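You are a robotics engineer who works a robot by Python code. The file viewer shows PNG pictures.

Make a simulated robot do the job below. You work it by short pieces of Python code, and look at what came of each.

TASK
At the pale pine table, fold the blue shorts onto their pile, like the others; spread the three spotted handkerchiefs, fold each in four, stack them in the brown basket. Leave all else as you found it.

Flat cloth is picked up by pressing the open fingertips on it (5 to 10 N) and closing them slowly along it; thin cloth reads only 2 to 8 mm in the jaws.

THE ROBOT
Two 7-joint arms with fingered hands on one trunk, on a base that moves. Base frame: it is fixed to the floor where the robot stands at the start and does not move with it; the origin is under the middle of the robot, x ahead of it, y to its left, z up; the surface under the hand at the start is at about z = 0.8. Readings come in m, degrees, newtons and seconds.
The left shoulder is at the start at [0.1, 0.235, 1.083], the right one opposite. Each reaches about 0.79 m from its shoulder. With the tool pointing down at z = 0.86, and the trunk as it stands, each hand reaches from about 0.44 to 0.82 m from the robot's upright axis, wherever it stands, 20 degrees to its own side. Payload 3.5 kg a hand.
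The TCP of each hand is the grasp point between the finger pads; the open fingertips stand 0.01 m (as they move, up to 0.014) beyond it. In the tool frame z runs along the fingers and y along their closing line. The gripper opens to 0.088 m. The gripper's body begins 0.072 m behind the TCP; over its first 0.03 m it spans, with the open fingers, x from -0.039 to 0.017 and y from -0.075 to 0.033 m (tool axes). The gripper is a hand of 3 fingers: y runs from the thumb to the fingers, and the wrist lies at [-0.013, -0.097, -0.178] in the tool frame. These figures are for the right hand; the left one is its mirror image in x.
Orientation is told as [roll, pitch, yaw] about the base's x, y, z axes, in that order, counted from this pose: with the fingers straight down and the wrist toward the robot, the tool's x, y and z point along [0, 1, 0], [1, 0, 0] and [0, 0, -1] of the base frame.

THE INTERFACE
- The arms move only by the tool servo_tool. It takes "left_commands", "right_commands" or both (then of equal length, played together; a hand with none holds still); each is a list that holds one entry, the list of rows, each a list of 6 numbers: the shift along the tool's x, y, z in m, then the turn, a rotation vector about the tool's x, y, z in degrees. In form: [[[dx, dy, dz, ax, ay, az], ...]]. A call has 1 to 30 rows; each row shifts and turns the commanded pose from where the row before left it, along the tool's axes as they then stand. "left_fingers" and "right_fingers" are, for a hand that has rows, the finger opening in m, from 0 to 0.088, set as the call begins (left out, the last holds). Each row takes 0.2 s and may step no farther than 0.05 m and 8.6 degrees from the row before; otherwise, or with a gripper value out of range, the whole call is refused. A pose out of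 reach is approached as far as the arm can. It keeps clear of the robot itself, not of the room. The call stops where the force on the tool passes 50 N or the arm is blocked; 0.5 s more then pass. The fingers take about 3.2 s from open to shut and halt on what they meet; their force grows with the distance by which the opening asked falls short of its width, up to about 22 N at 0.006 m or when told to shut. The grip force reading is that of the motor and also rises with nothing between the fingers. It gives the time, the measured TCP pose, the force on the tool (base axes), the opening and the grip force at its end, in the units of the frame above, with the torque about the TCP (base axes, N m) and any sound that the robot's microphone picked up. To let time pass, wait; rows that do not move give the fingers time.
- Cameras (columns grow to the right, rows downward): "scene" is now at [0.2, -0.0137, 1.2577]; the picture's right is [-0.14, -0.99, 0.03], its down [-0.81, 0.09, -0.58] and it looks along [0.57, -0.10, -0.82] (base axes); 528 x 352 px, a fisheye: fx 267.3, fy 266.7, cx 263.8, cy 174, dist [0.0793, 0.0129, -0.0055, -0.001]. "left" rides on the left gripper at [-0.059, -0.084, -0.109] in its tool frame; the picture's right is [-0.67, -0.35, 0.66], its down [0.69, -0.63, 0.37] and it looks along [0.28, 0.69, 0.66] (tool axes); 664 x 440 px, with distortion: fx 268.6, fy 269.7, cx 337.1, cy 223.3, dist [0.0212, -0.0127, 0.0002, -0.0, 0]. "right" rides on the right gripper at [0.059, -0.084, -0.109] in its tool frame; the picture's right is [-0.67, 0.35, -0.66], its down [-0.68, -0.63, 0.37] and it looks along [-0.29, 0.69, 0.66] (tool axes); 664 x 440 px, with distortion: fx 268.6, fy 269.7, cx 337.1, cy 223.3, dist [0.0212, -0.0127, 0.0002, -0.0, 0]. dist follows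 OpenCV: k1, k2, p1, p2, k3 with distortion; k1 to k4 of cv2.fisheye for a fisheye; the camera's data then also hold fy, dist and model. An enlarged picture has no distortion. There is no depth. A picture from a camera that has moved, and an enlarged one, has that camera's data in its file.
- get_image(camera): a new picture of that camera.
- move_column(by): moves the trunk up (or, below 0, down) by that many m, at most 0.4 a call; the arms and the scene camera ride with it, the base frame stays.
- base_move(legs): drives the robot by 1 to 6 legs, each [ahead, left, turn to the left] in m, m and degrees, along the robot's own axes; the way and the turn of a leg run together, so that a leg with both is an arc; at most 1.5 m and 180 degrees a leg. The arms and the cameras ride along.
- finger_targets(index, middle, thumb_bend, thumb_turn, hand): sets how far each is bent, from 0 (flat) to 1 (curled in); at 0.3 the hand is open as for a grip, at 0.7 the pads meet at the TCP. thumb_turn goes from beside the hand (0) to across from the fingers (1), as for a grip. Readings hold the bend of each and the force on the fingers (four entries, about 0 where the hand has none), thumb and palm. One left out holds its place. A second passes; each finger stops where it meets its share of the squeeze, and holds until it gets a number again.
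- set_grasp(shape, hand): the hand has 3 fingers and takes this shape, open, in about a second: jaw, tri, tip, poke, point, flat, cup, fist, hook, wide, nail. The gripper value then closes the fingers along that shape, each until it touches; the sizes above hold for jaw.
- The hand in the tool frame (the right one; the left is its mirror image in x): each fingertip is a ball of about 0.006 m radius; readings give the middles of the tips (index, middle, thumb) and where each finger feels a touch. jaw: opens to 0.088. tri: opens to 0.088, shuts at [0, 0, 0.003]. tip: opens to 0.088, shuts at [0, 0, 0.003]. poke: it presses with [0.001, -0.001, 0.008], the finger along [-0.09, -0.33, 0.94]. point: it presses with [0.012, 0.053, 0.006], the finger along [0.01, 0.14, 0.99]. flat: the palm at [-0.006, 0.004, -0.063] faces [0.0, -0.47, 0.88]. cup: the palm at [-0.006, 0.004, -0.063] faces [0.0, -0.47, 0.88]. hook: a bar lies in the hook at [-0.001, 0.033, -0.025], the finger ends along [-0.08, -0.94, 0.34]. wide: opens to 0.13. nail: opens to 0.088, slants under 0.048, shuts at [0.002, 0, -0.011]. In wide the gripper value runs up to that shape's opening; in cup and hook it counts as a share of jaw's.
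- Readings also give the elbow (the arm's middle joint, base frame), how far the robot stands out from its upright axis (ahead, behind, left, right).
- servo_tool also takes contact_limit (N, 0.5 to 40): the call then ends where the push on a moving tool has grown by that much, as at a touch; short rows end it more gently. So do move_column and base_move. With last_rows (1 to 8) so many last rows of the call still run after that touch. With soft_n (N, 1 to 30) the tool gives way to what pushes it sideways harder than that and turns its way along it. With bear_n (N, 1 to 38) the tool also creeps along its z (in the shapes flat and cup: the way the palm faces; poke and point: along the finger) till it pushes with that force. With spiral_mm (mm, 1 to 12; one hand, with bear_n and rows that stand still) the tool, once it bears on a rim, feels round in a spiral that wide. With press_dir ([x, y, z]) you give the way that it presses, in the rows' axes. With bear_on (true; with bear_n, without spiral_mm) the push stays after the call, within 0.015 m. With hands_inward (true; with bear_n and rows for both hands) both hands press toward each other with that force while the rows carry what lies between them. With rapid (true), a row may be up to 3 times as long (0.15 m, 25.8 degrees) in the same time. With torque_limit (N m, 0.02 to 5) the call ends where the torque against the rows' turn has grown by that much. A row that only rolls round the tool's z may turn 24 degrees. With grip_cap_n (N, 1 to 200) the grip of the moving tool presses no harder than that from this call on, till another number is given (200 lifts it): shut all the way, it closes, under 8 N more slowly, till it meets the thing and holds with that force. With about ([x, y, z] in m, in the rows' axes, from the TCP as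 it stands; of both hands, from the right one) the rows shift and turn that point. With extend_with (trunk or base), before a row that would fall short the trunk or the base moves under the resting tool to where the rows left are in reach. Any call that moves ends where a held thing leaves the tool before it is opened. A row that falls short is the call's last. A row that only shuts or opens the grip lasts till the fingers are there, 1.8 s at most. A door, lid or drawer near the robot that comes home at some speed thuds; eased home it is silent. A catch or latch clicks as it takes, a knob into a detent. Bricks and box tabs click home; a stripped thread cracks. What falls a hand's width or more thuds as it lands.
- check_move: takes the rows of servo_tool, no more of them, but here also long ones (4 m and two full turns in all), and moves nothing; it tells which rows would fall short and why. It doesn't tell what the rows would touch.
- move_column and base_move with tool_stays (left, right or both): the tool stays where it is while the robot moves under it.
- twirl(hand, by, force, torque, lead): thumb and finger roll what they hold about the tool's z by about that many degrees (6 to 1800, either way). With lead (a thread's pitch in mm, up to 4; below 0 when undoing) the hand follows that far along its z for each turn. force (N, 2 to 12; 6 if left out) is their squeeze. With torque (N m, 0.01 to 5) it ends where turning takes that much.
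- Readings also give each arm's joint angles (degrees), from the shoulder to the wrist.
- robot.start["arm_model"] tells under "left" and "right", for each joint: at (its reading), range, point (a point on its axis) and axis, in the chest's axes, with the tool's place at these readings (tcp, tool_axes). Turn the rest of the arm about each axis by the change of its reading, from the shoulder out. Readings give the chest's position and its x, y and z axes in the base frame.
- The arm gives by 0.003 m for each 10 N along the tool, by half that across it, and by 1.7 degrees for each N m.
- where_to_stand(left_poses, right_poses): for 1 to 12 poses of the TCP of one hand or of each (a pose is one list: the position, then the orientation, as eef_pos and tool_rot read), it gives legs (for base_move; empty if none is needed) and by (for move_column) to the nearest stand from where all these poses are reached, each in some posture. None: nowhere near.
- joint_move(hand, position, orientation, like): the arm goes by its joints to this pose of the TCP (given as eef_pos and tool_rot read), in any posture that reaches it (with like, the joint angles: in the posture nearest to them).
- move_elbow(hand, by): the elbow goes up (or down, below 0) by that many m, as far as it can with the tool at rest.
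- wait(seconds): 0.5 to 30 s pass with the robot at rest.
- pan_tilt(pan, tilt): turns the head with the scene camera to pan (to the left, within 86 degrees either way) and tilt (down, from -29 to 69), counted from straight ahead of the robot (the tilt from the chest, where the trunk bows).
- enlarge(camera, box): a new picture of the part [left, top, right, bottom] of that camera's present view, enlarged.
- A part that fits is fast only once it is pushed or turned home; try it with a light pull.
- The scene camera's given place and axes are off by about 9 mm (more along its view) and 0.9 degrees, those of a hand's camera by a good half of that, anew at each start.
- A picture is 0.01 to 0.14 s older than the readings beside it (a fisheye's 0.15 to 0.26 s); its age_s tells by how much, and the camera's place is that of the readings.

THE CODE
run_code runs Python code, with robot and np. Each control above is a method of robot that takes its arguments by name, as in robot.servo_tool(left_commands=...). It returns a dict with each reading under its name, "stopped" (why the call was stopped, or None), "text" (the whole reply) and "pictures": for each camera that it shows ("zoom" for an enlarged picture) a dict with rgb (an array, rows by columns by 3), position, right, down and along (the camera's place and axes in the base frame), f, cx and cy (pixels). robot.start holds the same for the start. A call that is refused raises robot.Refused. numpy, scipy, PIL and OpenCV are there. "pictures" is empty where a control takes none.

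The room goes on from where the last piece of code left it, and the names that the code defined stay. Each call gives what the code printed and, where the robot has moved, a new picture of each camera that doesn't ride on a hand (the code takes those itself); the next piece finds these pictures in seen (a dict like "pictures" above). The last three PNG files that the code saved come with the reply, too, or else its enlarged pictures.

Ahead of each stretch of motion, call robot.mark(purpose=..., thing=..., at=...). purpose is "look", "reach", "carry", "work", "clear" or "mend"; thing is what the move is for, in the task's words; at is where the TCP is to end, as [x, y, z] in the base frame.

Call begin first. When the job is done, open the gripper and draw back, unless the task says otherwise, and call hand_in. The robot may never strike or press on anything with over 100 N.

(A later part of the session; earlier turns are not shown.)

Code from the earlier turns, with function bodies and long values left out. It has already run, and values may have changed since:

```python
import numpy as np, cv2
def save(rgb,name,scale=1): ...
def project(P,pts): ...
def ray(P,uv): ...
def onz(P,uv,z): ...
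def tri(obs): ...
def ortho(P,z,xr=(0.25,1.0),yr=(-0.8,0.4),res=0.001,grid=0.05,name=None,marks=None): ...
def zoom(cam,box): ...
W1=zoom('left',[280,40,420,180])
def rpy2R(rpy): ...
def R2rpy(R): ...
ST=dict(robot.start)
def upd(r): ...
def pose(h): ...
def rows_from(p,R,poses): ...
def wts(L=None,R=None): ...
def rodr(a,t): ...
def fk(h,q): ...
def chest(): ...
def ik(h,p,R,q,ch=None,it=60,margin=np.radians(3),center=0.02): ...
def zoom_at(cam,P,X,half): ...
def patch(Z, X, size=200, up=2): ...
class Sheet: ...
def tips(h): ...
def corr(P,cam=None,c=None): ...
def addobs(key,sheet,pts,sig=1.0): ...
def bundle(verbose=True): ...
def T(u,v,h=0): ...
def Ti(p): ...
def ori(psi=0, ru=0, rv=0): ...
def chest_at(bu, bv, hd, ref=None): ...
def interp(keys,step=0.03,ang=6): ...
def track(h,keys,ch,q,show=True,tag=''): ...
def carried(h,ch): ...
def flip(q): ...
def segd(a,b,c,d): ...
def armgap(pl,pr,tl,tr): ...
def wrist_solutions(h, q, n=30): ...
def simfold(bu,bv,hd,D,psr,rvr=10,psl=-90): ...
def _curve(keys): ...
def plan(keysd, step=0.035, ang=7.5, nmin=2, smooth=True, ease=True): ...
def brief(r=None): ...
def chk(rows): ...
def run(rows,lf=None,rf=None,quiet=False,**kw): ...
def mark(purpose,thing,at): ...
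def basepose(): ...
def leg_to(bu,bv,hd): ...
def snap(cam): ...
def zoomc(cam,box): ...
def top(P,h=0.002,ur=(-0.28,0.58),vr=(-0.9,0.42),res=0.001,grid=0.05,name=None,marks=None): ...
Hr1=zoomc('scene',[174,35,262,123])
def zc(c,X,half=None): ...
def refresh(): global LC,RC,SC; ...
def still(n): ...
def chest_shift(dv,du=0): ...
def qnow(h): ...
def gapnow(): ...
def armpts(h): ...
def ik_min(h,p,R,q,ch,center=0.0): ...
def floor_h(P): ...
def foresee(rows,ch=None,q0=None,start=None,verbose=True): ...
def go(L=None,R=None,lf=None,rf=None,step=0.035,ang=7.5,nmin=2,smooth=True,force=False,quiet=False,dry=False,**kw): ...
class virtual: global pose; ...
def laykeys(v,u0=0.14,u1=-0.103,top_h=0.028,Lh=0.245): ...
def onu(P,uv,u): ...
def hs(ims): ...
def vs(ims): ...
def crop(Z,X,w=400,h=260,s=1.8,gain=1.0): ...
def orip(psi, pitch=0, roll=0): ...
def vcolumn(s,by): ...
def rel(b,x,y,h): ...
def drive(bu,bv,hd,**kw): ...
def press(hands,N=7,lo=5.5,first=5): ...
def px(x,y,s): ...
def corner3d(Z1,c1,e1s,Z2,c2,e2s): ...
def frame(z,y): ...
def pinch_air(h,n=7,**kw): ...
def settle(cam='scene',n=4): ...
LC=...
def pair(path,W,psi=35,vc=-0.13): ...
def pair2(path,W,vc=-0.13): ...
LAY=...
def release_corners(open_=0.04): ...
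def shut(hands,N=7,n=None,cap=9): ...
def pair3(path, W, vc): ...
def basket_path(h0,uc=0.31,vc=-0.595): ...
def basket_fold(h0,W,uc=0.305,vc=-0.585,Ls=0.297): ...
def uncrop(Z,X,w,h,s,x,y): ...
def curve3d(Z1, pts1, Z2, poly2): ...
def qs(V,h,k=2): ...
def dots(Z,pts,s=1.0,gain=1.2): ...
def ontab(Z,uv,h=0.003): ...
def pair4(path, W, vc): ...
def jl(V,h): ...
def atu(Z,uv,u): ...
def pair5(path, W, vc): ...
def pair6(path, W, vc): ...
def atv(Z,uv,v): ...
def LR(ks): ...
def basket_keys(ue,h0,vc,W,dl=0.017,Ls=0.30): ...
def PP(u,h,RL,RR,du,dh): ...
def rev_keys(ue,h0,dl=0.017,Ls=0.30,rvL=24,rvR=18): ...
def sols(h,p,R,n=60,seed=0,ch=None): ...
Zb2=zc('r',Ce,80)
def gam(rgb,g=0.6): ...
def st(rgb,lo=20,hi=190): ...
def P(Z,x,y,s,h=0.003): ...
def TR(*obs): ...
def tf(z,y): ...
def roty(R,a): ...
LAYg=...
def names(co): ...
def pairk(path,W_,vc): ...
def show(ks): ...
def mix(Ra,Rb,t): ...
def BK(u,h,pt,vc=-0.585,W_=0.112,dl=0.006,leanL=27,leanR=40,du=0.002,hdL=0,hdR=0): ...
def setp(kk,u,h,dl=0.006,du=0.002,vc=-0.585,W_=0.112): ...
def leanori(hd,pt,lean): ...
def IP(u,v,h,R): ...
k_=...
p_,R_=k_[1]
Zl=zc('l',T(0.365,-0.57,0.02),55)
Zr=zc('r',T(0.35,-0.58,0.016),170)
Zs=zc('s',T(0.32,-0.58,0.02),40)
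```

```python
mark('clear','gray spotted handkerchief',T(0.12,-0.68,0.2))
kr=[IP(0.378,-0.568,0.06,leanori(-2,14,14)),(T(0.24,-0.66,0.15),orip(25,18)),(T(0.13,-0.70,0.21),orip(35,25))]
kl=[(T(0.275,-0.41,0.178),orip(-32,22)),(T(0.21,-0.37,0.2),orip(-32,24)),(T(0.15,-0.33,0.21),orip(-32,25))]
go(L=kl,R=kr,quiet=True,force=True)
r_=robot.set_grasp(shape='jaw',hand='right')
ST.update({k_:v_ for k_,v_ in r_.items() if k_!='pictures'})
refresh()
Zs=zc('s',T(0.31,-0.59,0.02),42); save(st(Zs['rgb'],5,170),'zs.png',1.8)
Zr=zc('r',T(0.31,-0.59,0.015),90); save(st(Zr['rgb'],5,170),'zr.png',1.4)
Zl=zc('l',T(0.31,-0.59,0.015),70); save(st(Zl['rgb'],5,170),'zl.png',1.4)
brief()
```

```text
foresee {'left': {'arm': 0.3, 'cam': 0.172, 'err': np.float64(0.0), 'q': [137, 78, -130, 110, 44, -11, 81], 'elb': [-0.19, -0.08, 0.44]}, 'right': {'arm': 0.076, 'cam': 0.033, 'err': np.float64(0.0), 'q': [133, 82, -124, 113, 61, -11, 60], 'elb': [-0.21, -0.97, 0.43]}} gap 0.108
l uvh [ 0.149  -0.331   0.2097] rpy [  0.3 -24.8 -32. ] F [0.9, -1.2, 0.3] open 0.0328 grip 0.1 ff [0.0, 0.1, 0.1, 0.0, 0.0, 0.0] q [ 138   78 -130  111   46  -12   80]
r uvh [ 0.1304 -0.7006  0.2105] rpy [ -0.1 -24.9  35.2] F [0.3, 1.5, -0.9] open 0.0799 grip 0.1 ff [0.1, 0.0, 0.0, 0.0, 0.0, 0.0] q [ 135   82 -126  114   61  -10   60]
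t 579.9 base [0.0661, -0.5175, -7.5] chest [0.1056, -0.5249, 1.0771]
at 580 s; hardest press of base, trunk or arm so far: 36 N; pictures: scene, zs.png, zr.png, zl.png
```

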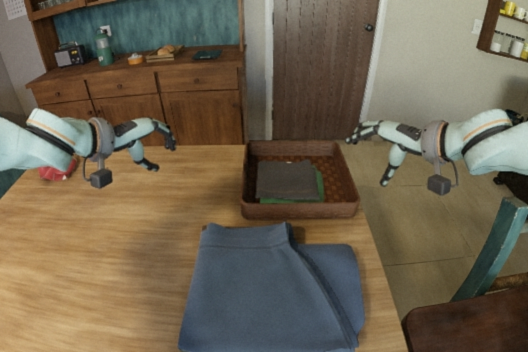

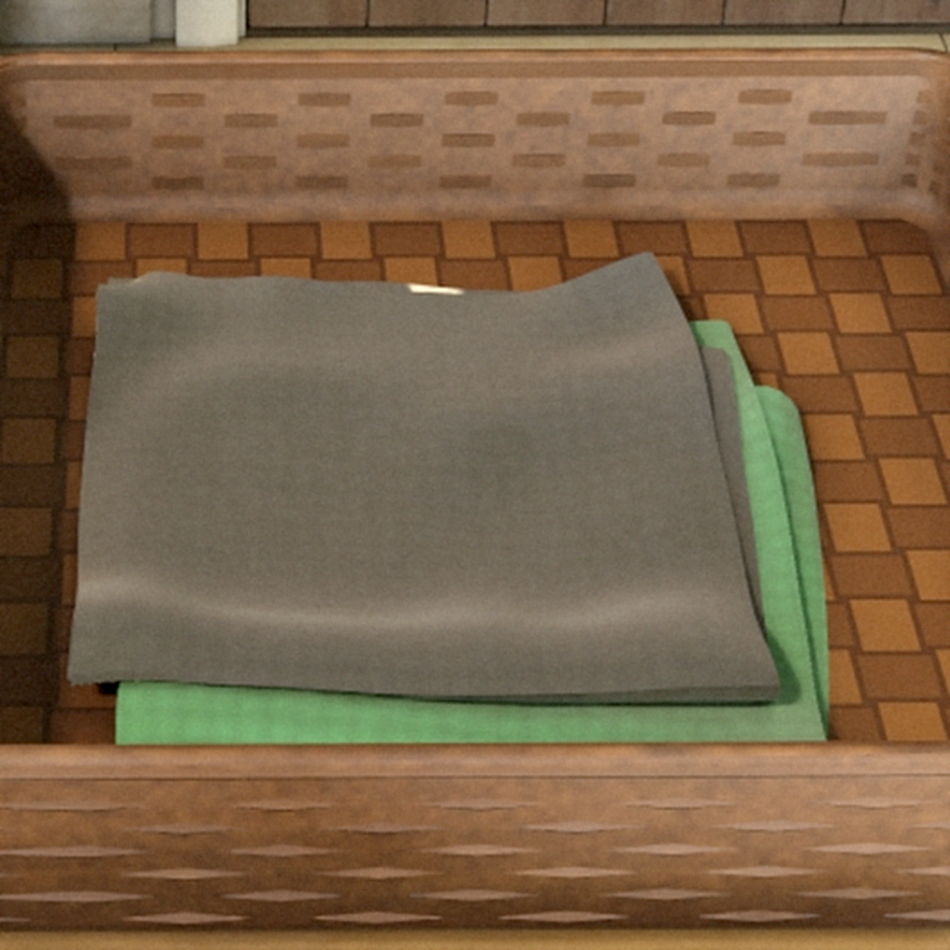

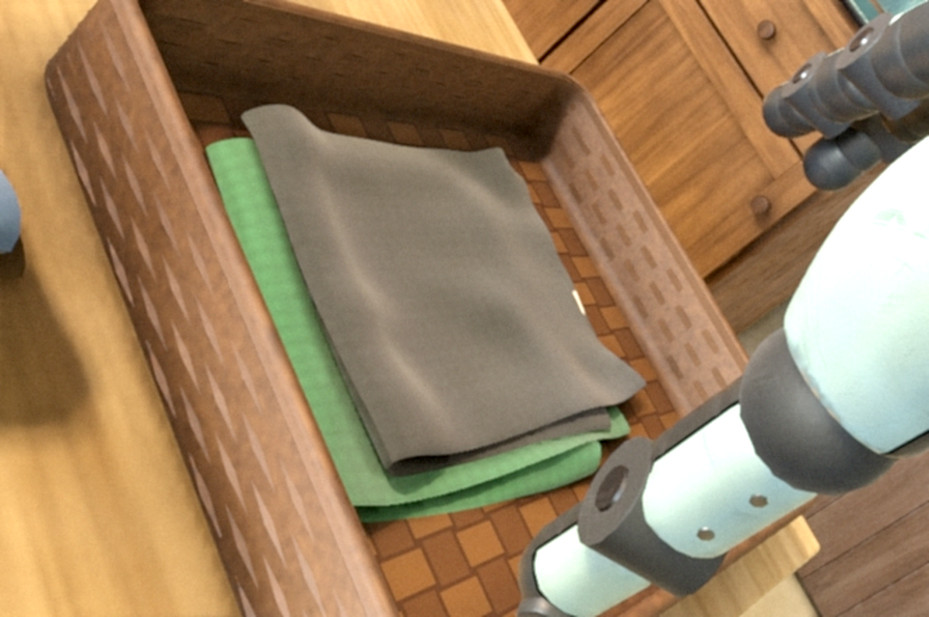

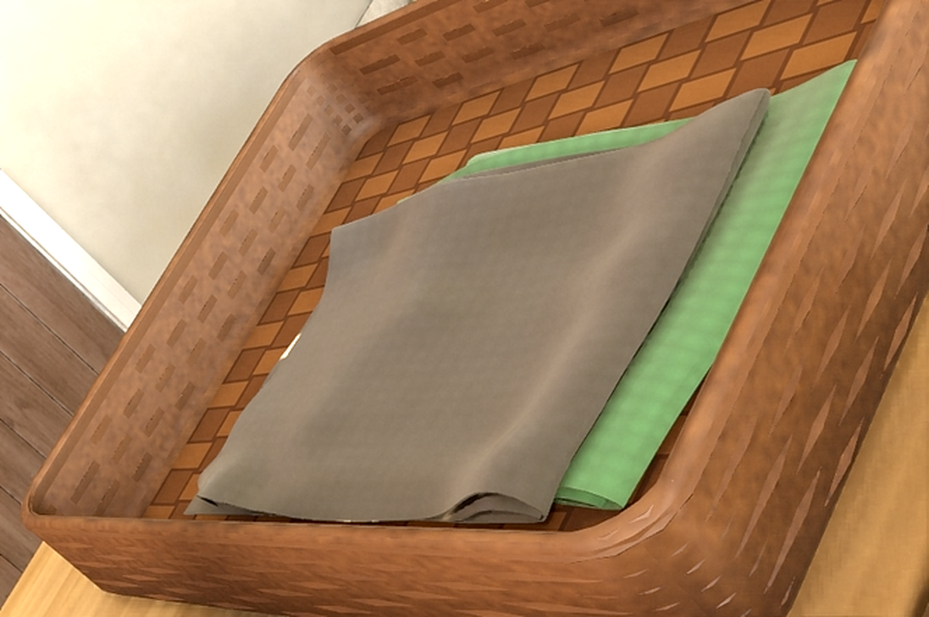

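```python
import inspect
brief()
print(basepose())
print(LAY); print(LAYg)
```

```text
l uvh [ 0.149  -0.331   0.2097] rpy [  0.3 -24.8 -32. ] F [0.9, -1.2, 0.3] open 0.0328 grip 0.1 ff [0.0, 0.1, 0.1, 0.0, 0.0, 0.0] q [ 138   78 -130  111   46  -12   80]
r uvh [ 0.1304 -0.7006  0.2105] rpy [ -0.1 -24.9  35.2] F [0.3, 1.5, -0.9] open 0.0799 grip 0.1 ff [0.1, 0.0, 0.0, 0.0, 0.0, 0.0] q [ 135   82 -126  114   61  -10   60]
t 579.9 base [0.0661, -0.5175, -7.5] chest [0.1056, -0.5249, 1.0771]
(array([-0.4584, -0.5118]), np.float64(-0.34999999999999964))
[(0.245, 0.315, 35, 42), (0.22, 0.275, 35, 34), (0.13, 0.2, 35, 25), (0.03, 0.105, 35, 18), (-0.035, 0.035, 35, 15), (-0.048, 0.018, 35, 15)]
[(0.25, 0.31, 35, 42), (0.225, 0.268, 35, 34), (0.135, 0.195, 35, 25), (0.035, 0.105, 36, 18), (-0.03, 0.04, 37, 15), (-0.044, 0.022, 37, 15)]
at 580 s; hardest press of base, trunk or arm so far: 36 N; pictures: none, as the robot has not moved
```

```python
refresh()
save(SC['rgb'],'a.png',2)
Z=zc('s',T(0.40,0.23,0.01),30)
save(st(Z['rgb']),'b.png',2)
print(Z['rgb'].shape)
save(LC['rgb'],'c.png',1.5)
```

```text
(528, 528, 3)
at 580 s; hardest press of base, trunk or arm so far: 36 N; pictures: a.png, b.png, c.png
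```

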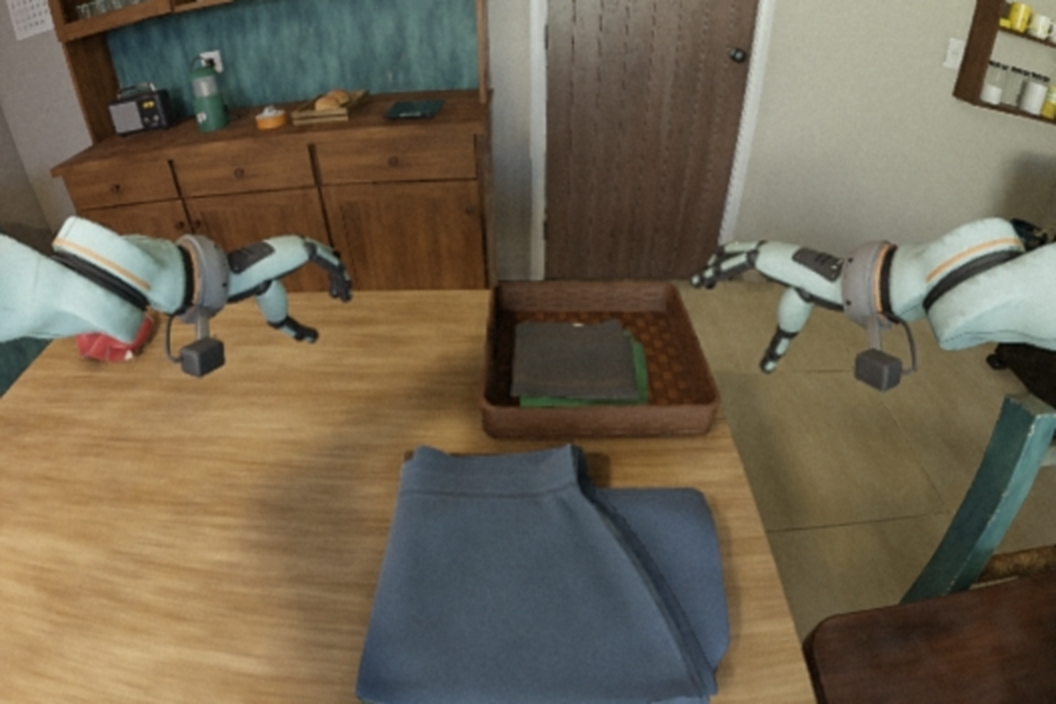

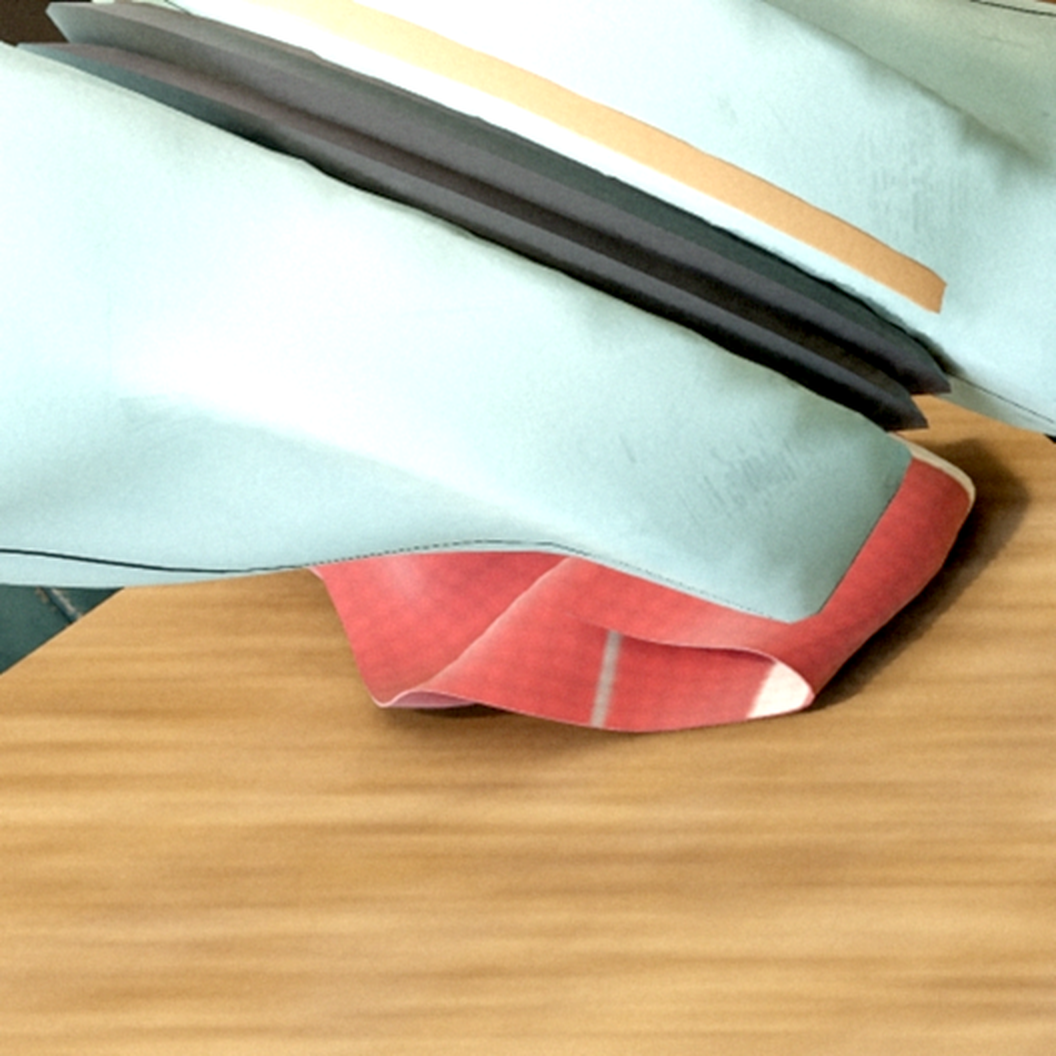

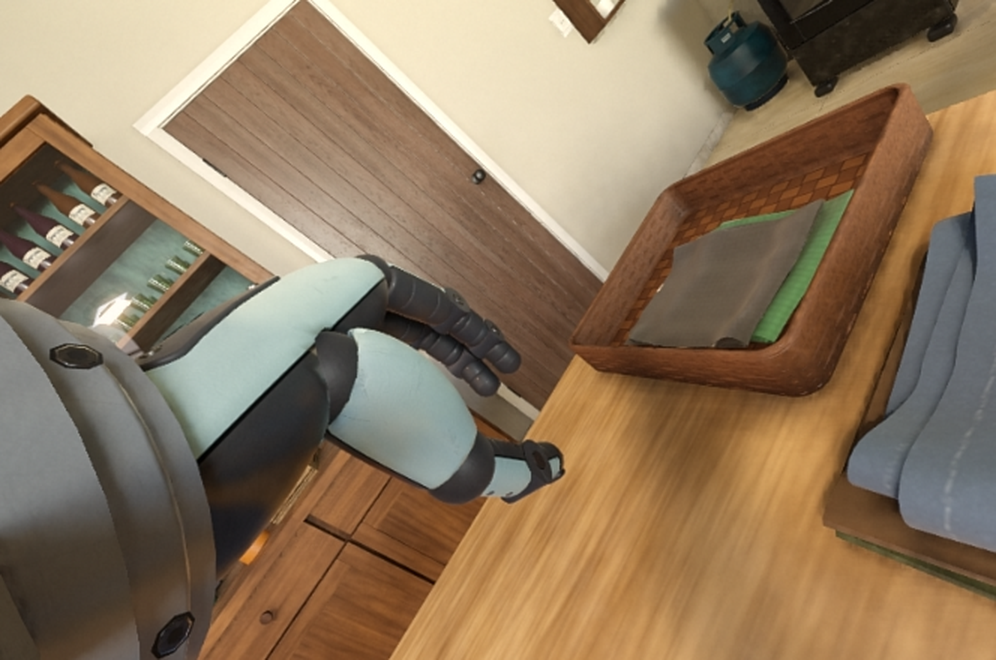

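```python
mark('reach','red handkerchief',(0.17,0.03,0.21))
r=drive(-0.475,0.0,-15)
print(r['stopped'] if isinstance(r,dict) else r)
brief(); print(basepose())
refresh()
Z=zc('s',T(0.40,0.23,0.01),30)
save(st(Z['rgb']),'b.png',2)
save(LC['rgb'],'c.png',1.5)
```

```text
base (array([-0.4783, -0.0059]), np.float64(-15.049999999999999)) stopped: None []
None
l uvh [0.16   0.0147 0.2098] rpy [  0.4 -24.7 -46.8] F [-0.3, 1.5, 0.1] open 0.0328 grip 0.1 ff [0.0, 0.1, 0.0, 0.0, 0.1, 0.0] q [ 138   78 -130  111   46  -12   80]
r uvh [ 0.0478 -0.338   0.2102] rpy [  0.  -24.9  20.5] F [-0.4, 2.0, -0.1] open 0.0862 grip 0.0 ff [0.1, 0.0, 0.0, 0.0, 0.0, 0.0] q [ 135   82 -126  113   61  -10   60]
t 583.2 base [0.1093, -0.013, -22.2] chest [0.1505, -0.0303, 1.0771]
(array([-0.4783, -0.0059]), np.float64(-15.049999999999999))
at 583 s; hardest press of base, trunk or arm so far: 36 N; pictures: scene, b.png, c.png
```

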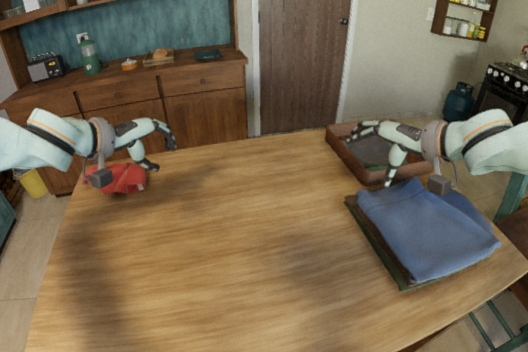

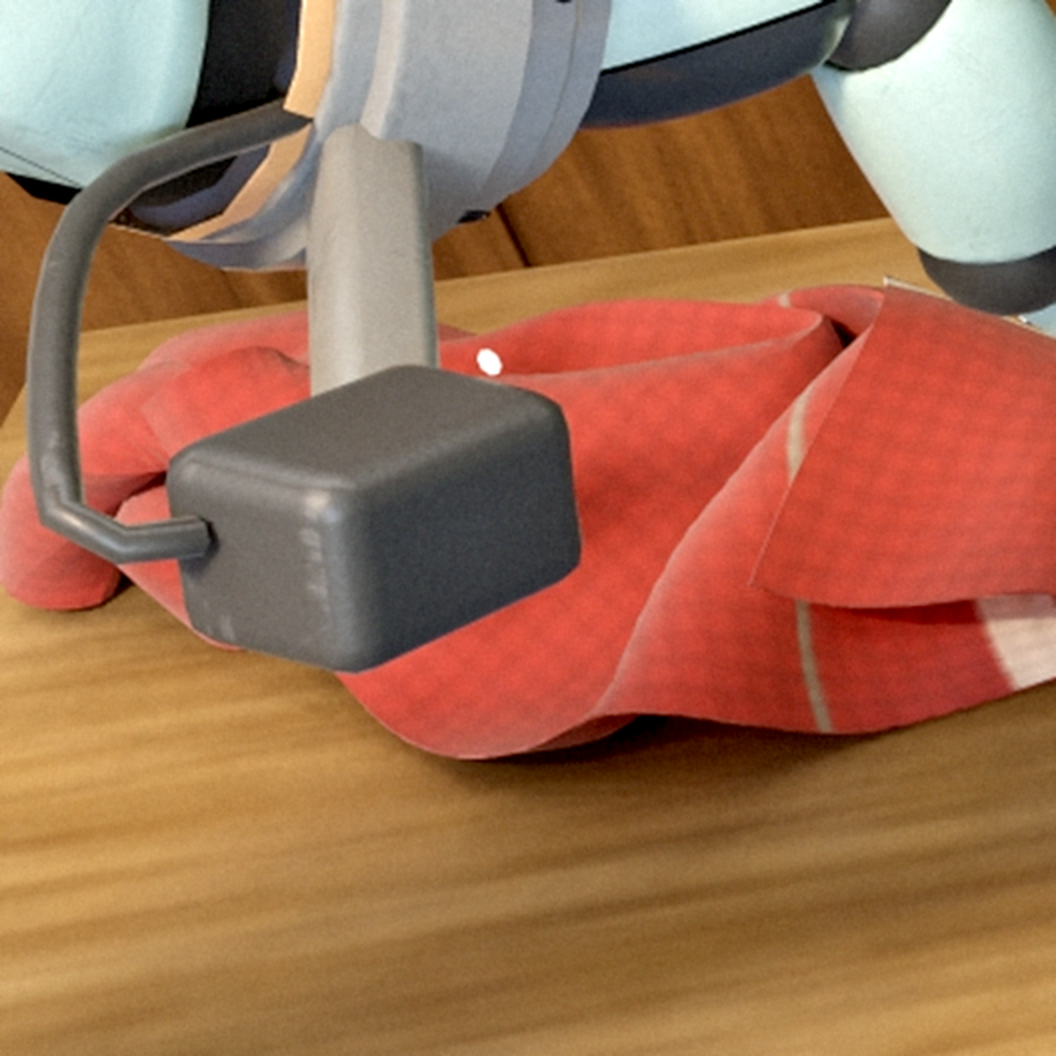

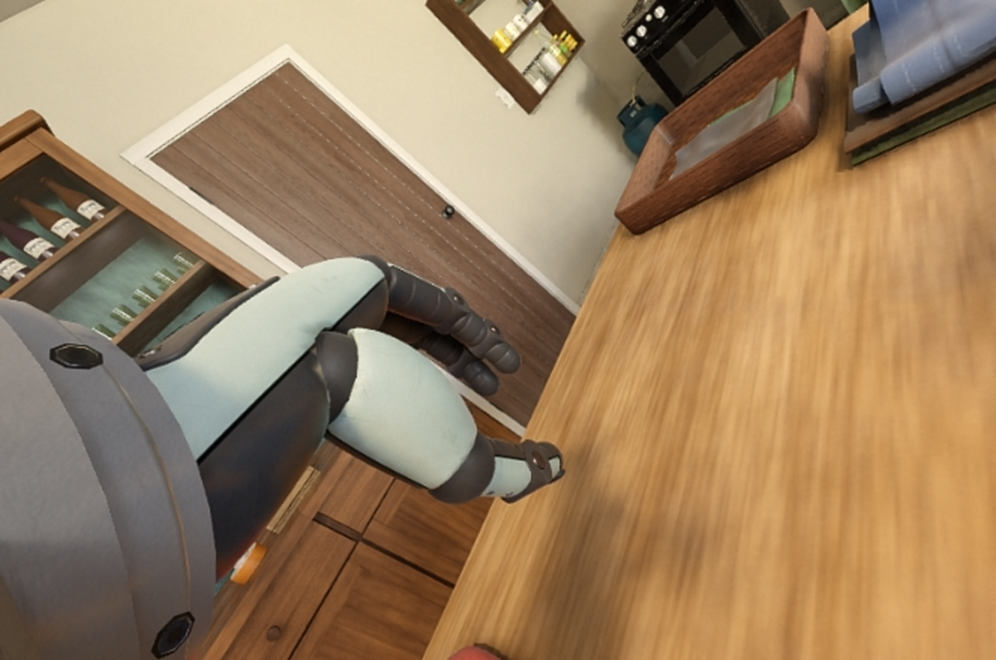

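```python
Zs1=zc('s',T(0.37,0.16,0.015),26)
save(st(Zs1['rgb']),'a.png',2)
for h in (0.02,0.027,0.035): print(h,P(Z,750,584,2,h))
print(Ti(np.array(SC['position'])), Ti(np.array(LC['position'])))
```

```text
0.02 [0.3555 0.1849 0.02  ]
0.027 [0.3461 0.1811 0.027 ]
0.035 [0.3353 0.1767 0.035 ]
[-0.2614 -0.067   0.4794] [0.0281 0.0646 0.2774]
at 583 s; hardest press of base, trunk or arm so far: 36 N; pictures: a.png
```

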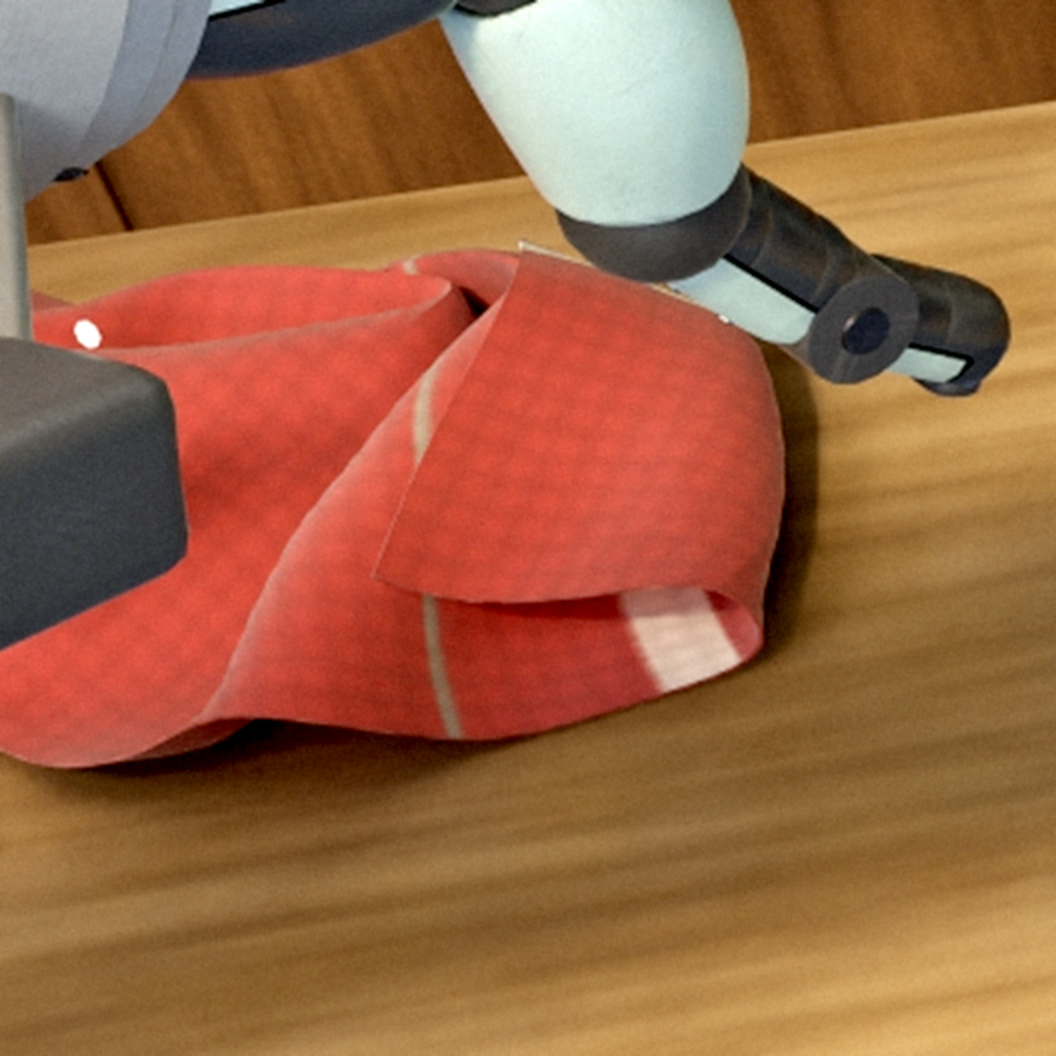

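```python
for hd,pt in [(-15,32),(-25,32),(-35,32),(-25,38),(-45,32)]:
    print('---',hd,pt)
    R_=orip(hd,pt)
    d=np.array([np.cos(np.radians(hd)),np.sin(np.radians(hd)),0])
    g=np.array([0.368,0.162,0.03])
    try:
        go(L=[(tuple(g-0.085*d+[0,0,0.035]),R_),(tuple(g),R_)],dry=True)
    except Exception as e: print('ERR',e)
```

```text
--- -15 32
foresee {'left': {'arm': -0.038, 'cam': -0.063, 'err': np.float64(0.309), 'q': [12, 23, -95, 42, -44, -66, 169], 'elb': [-0.32, 0.29, -0.02]}, 'right': {'arm': 0.271, 'cam': 0.214, 'err': np.float64(0.0), 'q': [135, 81, -126, 113, 61, -10, 59], 'elb': [-0.35, -0.51, 0.43]}} gap 0.334
65 rows: every row is in reach
--- -25 32
foresee {'left': {'arm': -0.046, 'cam': -0.058, 'err': np.float64(0.313), 'q': [12, 26, -94, 44, -56, -61, 169], 'elb': [-0.31, 0.31, -0.01]}, 'right': {'arm': 0.271, 'cam': 0.214, 'err': np.float64(0.0), 'q': [135, 81, -126, 113, 61, -10, 59], 'elb': [-0.35, -0.51, 0.43]}} gap 0.335
66 rows: every row is in reach
--- -35 32
foresee {'left': {'arm': -0.043, 'cam': -0.078, 'err': np.float64(0.313), 'q': [12, 30, -92, 45, -73, -52, 169], 'elb': [-0.3, 0.32, -0.01]}, 'right': {'arm': 0.271, 'cam': 0.214, 'err': np.float64(0.0), 'q': [135, 81, -126, 113, 61, -10, 59], 'elb': [-0.35, -0.51, 0.43]}} gap 0.335
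66 rows: every row is in reach
--- -25 38
foresee {'left': {'arm': -0.034, 'cam': -0.062, 'err': np.float64(0.322), 'q': [11, 26, -95, 45, -54, -67, 169], 'elb': [-0.32, 0.31, -0.01]}, 'right': {'arm': 0.271, 'cam': 0.214, 'err': np.float64(0.0), 'q': [135, 81, -126, 113, 61, -10, 59], 'elb': [-0.35, -0.51, 0.43]}} gap 0.335
66 rows: every row is in reach
--- -45 32
foresee {'left': {'arm': -0.061, 'cam': -0.078, 'err': np.float64(0.314), 'q': [13, 32, -89, 47, -90, -43, 169], 'elb': [-0.3, 0.33, -0.0]}, 'right': {'arm': 0.271, 'cam': 0.214, 'err': np.float64(0.0), 'q': [135, 81, -126, 113, 61, -10, 59], 'elb': [-0.35, -0.51, 0.43]}} gap 0.335
66 rows: every row is in reach
at 583 s; hardest press of base, trunk or arm so far: 36 N; pictures: scene
```

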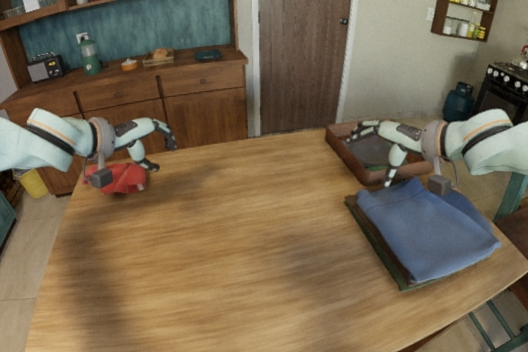

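```python
k=BK(0.372,0.348,47,leanL=26,leanR=37)
print(k)
print(LR([k]))
import dis
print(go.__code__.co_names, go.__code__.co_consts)
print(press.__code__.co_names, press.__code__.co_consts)
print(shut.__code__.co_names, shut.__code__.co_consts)
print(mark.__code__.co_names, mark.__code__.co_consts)
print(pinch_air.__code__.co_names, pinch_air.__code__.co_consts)
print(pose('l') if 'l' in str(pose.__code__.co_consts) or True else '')
```

```text
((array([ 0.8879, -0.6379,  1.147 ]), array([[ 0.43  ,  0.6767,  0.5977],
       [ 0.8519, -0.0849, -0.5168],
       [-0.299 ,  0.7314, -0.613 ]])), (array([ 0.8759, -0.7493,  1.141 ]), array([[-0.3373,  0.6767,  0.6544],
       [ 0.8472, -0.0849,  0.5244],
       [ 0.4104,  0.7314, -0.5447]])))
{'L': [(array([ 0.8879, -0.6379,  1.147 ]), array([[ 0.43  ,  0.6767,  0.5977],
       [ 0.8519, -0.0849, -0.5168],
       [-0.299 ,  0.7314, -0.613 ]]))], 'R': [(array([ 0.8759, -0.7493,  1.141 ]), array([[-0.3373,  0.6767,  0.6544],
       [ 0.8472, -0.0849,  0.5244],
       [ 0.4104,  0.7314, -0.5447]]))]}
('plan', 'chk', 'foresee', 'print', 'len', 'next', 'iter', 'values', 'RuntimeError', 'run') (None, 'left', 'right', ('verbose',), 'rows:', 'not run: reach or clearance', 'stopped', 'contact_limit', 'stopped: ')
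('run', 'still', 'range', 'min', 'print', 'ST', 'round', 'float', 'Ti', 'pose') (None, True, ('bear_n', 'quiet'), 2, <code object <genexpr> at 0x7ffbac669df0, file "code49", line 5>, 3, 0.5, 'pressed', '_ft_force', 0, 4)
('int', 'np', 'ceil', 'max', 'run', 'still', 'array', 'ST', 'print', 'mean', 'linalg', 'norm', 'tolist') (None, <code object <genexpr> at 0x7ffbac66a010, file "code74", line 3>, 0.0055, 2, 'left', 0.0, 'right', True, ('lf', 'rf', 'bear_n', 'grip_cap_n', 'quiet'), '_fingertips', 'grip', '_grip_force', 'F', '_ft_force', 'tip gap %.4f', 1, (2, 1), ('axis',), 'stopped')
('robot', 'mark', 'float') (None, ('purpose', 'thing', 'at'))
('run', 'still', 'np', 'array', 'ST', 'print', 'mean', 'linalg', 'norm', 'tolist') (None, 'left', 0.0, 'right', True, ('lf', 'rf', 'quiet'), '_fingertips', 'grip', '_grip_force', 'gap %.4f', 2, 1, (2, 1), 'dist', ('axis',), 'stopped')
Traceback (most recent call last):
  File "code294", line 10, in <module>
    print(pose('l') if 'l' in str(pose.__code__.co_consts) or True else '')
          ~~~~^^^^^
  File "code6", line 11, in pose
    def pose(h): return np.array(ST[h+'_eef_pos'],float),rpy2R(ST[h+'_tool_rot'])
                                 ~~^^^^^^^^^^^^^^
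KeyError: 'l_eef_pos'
at 583 s; hardest press of base, trunk or arm so far: 36 N; pictures: none, as the robot has not moved
```

```python
for hd,pt in [(-15,32),(-25,32),(-35,32),(-25,38),(-45,32)]:
    print('---',hd,pt)
    R_=orip(hd,pt)
    d=np.array([np.cos(np.radians(hd)),np.sin(np.radians(hd)),0])
    g=np.array([0.368,0.162,0.03])
    try:
        go(L=[(T(*(g-0.085*d+[0,0,0.035])),R_),(T(*g),R_)],dry=True)
    except Exception as e: print('ERR',e)
print(tips('left'))
```

```text
--- -15 32
foresee {'left': {'arm': 0.129, 'cam': 0.078, 'err': np.float64(0.0), 'q': [81, 61, -91, 58, -4, -15, 118], 'elb': [-0.04, 0.32, 0.25]}, 'right': {'arm': 0.271, 'cam': 0.214, 'err': np.float64(0.0), 'q': [135, 81, -126, 113, 61, -10, 59], 'elb': [-0.35, -0.51, 0.43]}} gap 0.341
16 rows: every row is in reach
--- -25 32
foresee {'left': {'arm': 0.13, 'cam': 0.078, 'err': np.float64(0.0), 'q': [76, 59, -79, 51, 1, 4, 93], 'elb': [-0.05, 0.32, 0.23]}, 'right': {'arm': 0.271, 'cam': 0.214, 'err': np.float64(0.0), 'q': [135, 81, -126, 113, 61, -10, 59], 'elb': [-0.35, -0.51, 0.43]}} gap 0.341
17 rows: every row is in reach
--- -35 32
foresee {'left': {'arm': 0.13, 'cam': 0.078, 'err': np.float64(0.0), 'q': [84, 55, -104, 37, 29, 28, 66], 'elb': [-0.03, 0.29, 0.24]}, 'right': {'arm': 0.271, 'cam': 0.214, 'err': np.float64(0.0), 'q': [135, 81, -126, 113, 61, -10, 59], 'elb': [-0.35, -0.51, 0.43]}} gap 0.342
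18 rows: every row is in reach
--- -25 38
foresee {'left': {'arm': 0.111, 'cam': 0.064, 'err': np.float64(0.0), 'q': [64, 56, -56, 52, -21, 4, 98], 'elb': [-0.06, 0.33, 0.19]}, 'right': {'arm': 0.271, 'cam': 0.214, 'err': np.float64(0.0), 'q': [135, 81, -126, 113, 61, -10, 59], 'elb': [-0.35, -0.51, 0.43]}} gap 0.341
17 rows: every row is in reach
--- -45 32
foresee {'left': {'arm': 0.132, 'cam': 0.078, 'err': np.float64(0.009), 'q': [84, 46, -122, 17, 32, 53, 65], 'elb': [-0.03, 0.25, 0.22]}, 'right': {'arm': 0.271, 'cam': 0.214, 'err': np.float64(0.0), 'q': [135, 81, -126, 113, 61, -10, 59], 'elb': [-0.35, -0.51, 0.43]}} gap 0.342
20 rows: left hand would fall short: row 19 (row 19: the arm is stretched; short by 0.008 m and 0.0 degrees; the last pose is in reach with the trunk moved by -0.1 m; with extend_with the robot looks for a place from which the rows are in reach)
[[ 0.754  -0.0934  1.015 ]
 [ 0.7656 -0.0854  1.015 ]
 [ 0.7331 -0.0557  0.9963]]
at 583 s; hardest press of base, trunk or arm so far: 36 N; pictures: scene
```

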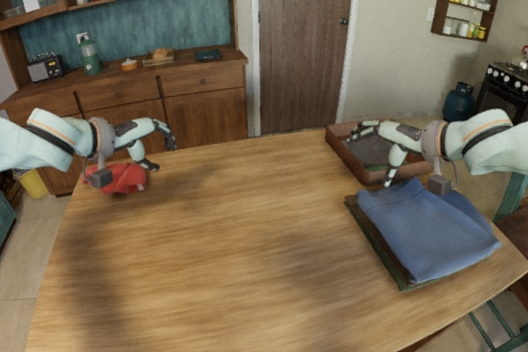

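```python
X=T(0.40,0.23,0.015)
cands=[]
for n,v in list(globals().items()):
    if isinstance(v,dict) and 'rgb' in v and 'position' in v:
        try:
            p=np.array(project(v,[X]))[0]
            H,Wd=v['rgb'].shape[:2]
            d=X-np.array(v['position'])
            if 0<p[0]<Wd and 0<p[1]<H and d@np.array(v['along'])>0:
                cands.append((v['f']/np.linalg.norm(d),n,np.round(p),np.round(Ti(np.array(v['position'])),2)))
        except Exception as e: pass
for c in sorted(cands,key=lambda c:-c[0])[:15]: print(c)
```

```text
(np.float64(2287.7295825359097), 'Zs1', array([ 80., 243.]), array([-0.26, -0.07,  0.48]))
(np.float64(2092.6041472584398), 'Z', array([278., 251.]), array([-0.26, -0.07,  0.48]))
(np.float64(1686.3085204877043), 'Hr1', array([266., 259.]), array([-0.26,  0.04,  0.46]))
(np.float64(1362.1285314859501), 'W1', array([280., 219.]), array([-0.15,  0.16,  0.3 ]))
(np.float64(1346.359990394143), 'Hr', array([272., 265.]), array([-0.39,  0.  ,  0.46]))
(np.float64(1081.142690753617), 'Zb2', array([189., 337.]), array([-0.03, -0.2 ,  0.34]))
(np.float64(688.9664374575777), 'Hr2', array([296., 294.]), array([-0.4 , -0.52,  0.55]))
(np.float64(549.647794634002), 'Zw', array([159., 342.]), array([-0.26, -0.13,  0.48]))
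(np.float64(427.66536944140995), 'L0', array([334., 110.]), array([-0.15,  0.16,  0.3 ]))
(np.float64(338.9578315043059), 'RC', array([146.,  53.]), array([-0.09, -0.33,  0.28]))
(np.float64(328.7360167671174), 'S2', array([216.,  75.]), array([-0.26,  0.04,  0.46]))
(np.float64(328.1524952871021), 'S1', array([216.,  75.]), array([-0.26,  0.04,  0.46]))
(np.float64(310.4585050575462), 'SC', array([112., 178.]), array([-0.26, -0.07,  0.48]))
(np.float64(288.32491210937815), 'Sc', array([188.,  57.]), array([-0.38,  0.  ,  0.46]))
(np.float64(286.75858600187604), 'S0', array([188.,  55.]), array([-0.39,  0.  ,  0.46]))
at 583 s; hardest press of base, trunk or arm so far: 36 N; pictures: none, as the robot has not moved
```

```python
save(st(Hr1['rgb']),'a.png',2); save(st(W1['rgb']),'b.png',2); save(st(Zb2['rgb']),'c.png',2)
print(Hr1['rgb'].shape,W1['rgb'].shape,Zb2['rgb'].shape)
```

```text
(528, 528, 3) (441, 664, 3) (441, 664, 3)
at 583 s; hardest press of base, trunk or arm so far: 36 N; pictures: a.png, b.png, c.png
```

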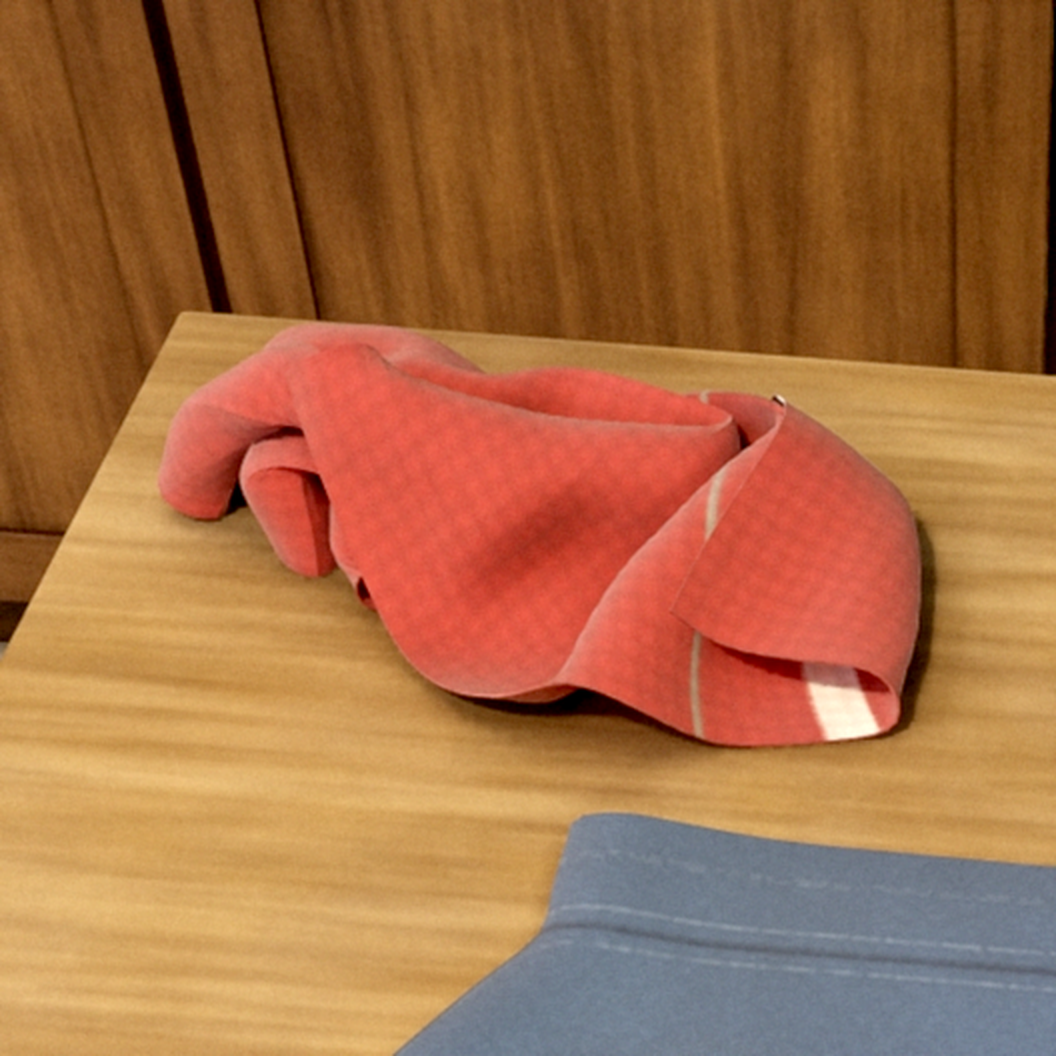

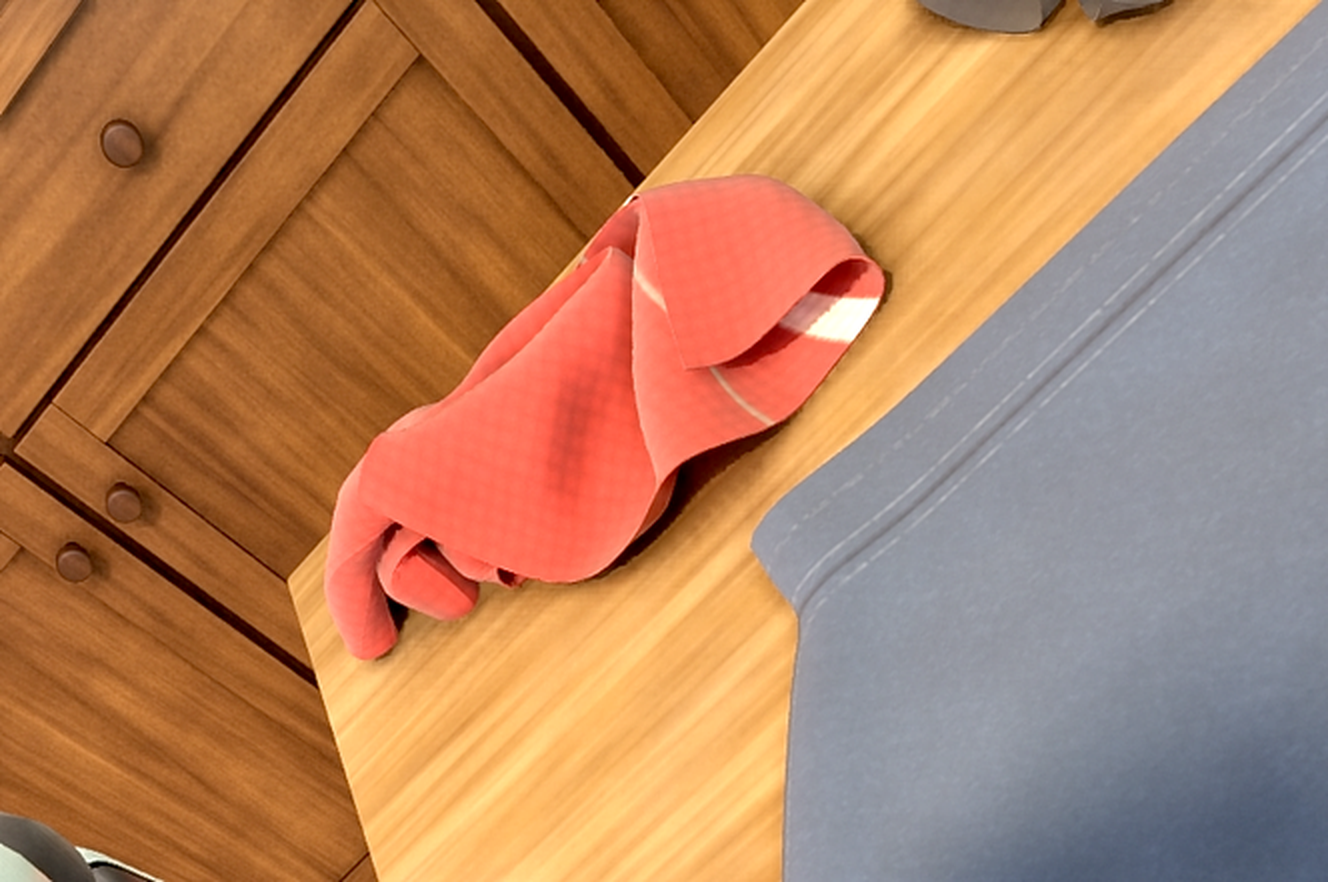

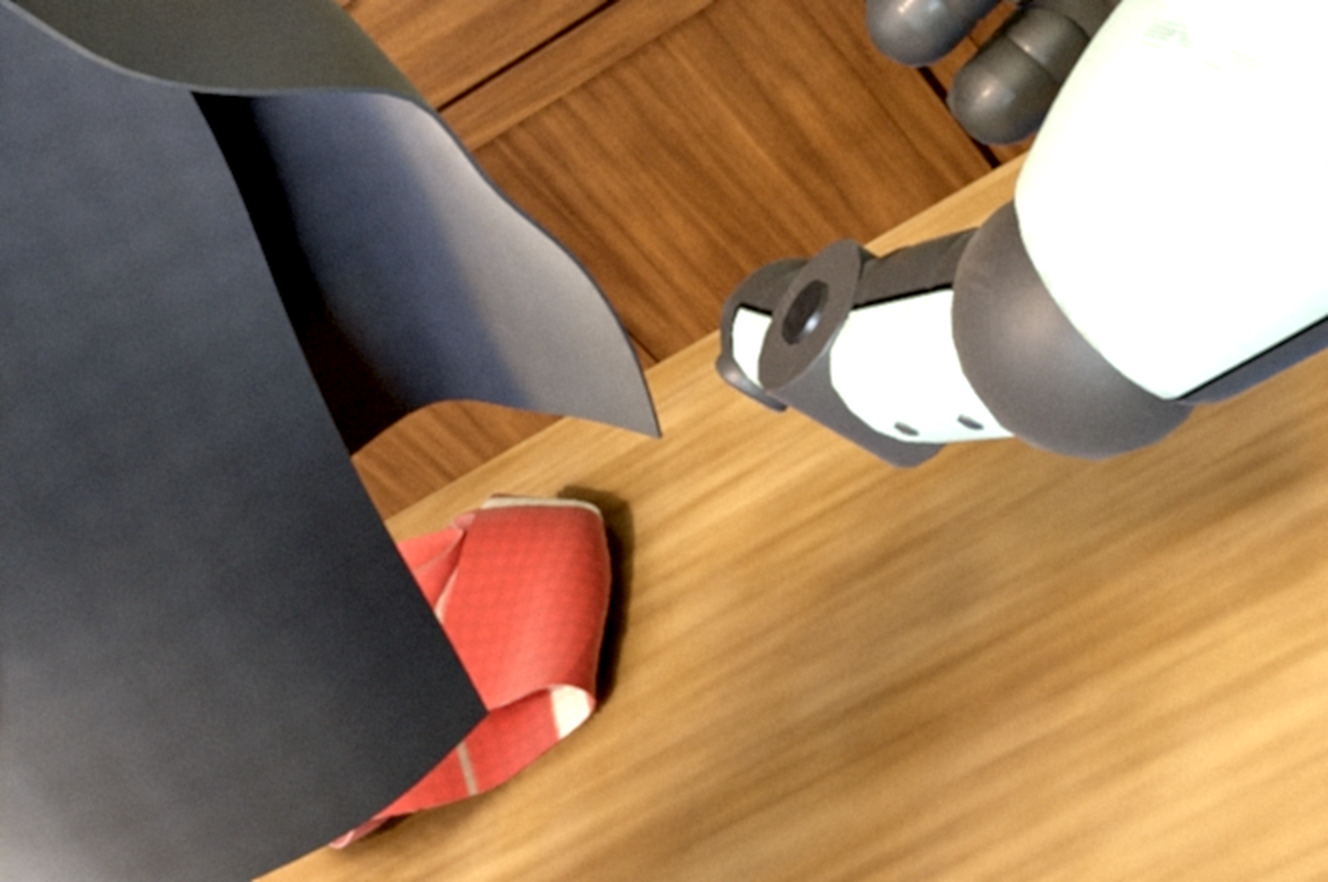

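```python
mark('reach','red handkerchief',T(0.262,0.205,0.062))
go(L=[(T(0.215,0.13,0.15),orip(-30,29)),(T(0.262,0.205,0.062),orip(-17,32))],lf=0.028)
brief(); refresh()
save(LC['rgb'],'a.png',1.5)
Zl1=zc('l',T(0.36,0.22,0.015),120)
save(st(Zl1['rgb'],10,220),'b.png',2)
```

```text
l uvh [0.2621 0.2065 0.0612] rpy [ -0.3 -32.  -17. ] F [-0.1, 0.4, 2.6] open 0.0279 grip 0.1 ff [0.0, 0.0, 0.0, 0.1, 0.0, 0.1] q [ 78  86 -89  96  -4 -27 123]
r uvh [ 0.0481 -0.3361  0.2107] rpy [ -0.1 -24.9  20.4] F [-0.4, 1.3, -0.1] open 0.0862 grip 0.1 ff [0.0, 0.0, 0.0, 0.0, 0.0, 0.0] q [ 135   82 -126  114   61  -10   60]
t 585.9 base [0.1093, -0.013, -22.2] chest [0.1512, -0.0285, 1.0768]
   left joints allow a turn about the tool's z of : [300.0, -80.0]
   hardest press of base, trunk or arm so far : 36 N
   stops so far : 2
l uvh [0.2621 0.2065 0.0612] rpy [ -0.3 -32.  -17. ] F [-0.1, 0.4, 2.6] open 0.0279 grip 0.1 ff [0.0, 0.0, 0.0, 0.1, 0.0, 0.1] q [ 78  86 -89  96  -4 -27 123]
r uvh [ 0.0481 -0.3361  0.2107] rpy [ -0.1 -24.9  20.4] F [-0.4, 1.3, -0.1] open 0.0862 grip 0.1 ff [0.0, 0.0, 0.0, 0.0, 0.0, 0.0] q [ 135   82 -126  114   61  -10   60]
t 585.9 base [0.1093, -0.013, -22.2] chest [0.1512, -0.0285, 1.0768]
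at 586 s; hardest press of base, trunk or arm so far: 36 N; pictures: scene, a.png, b.png
```

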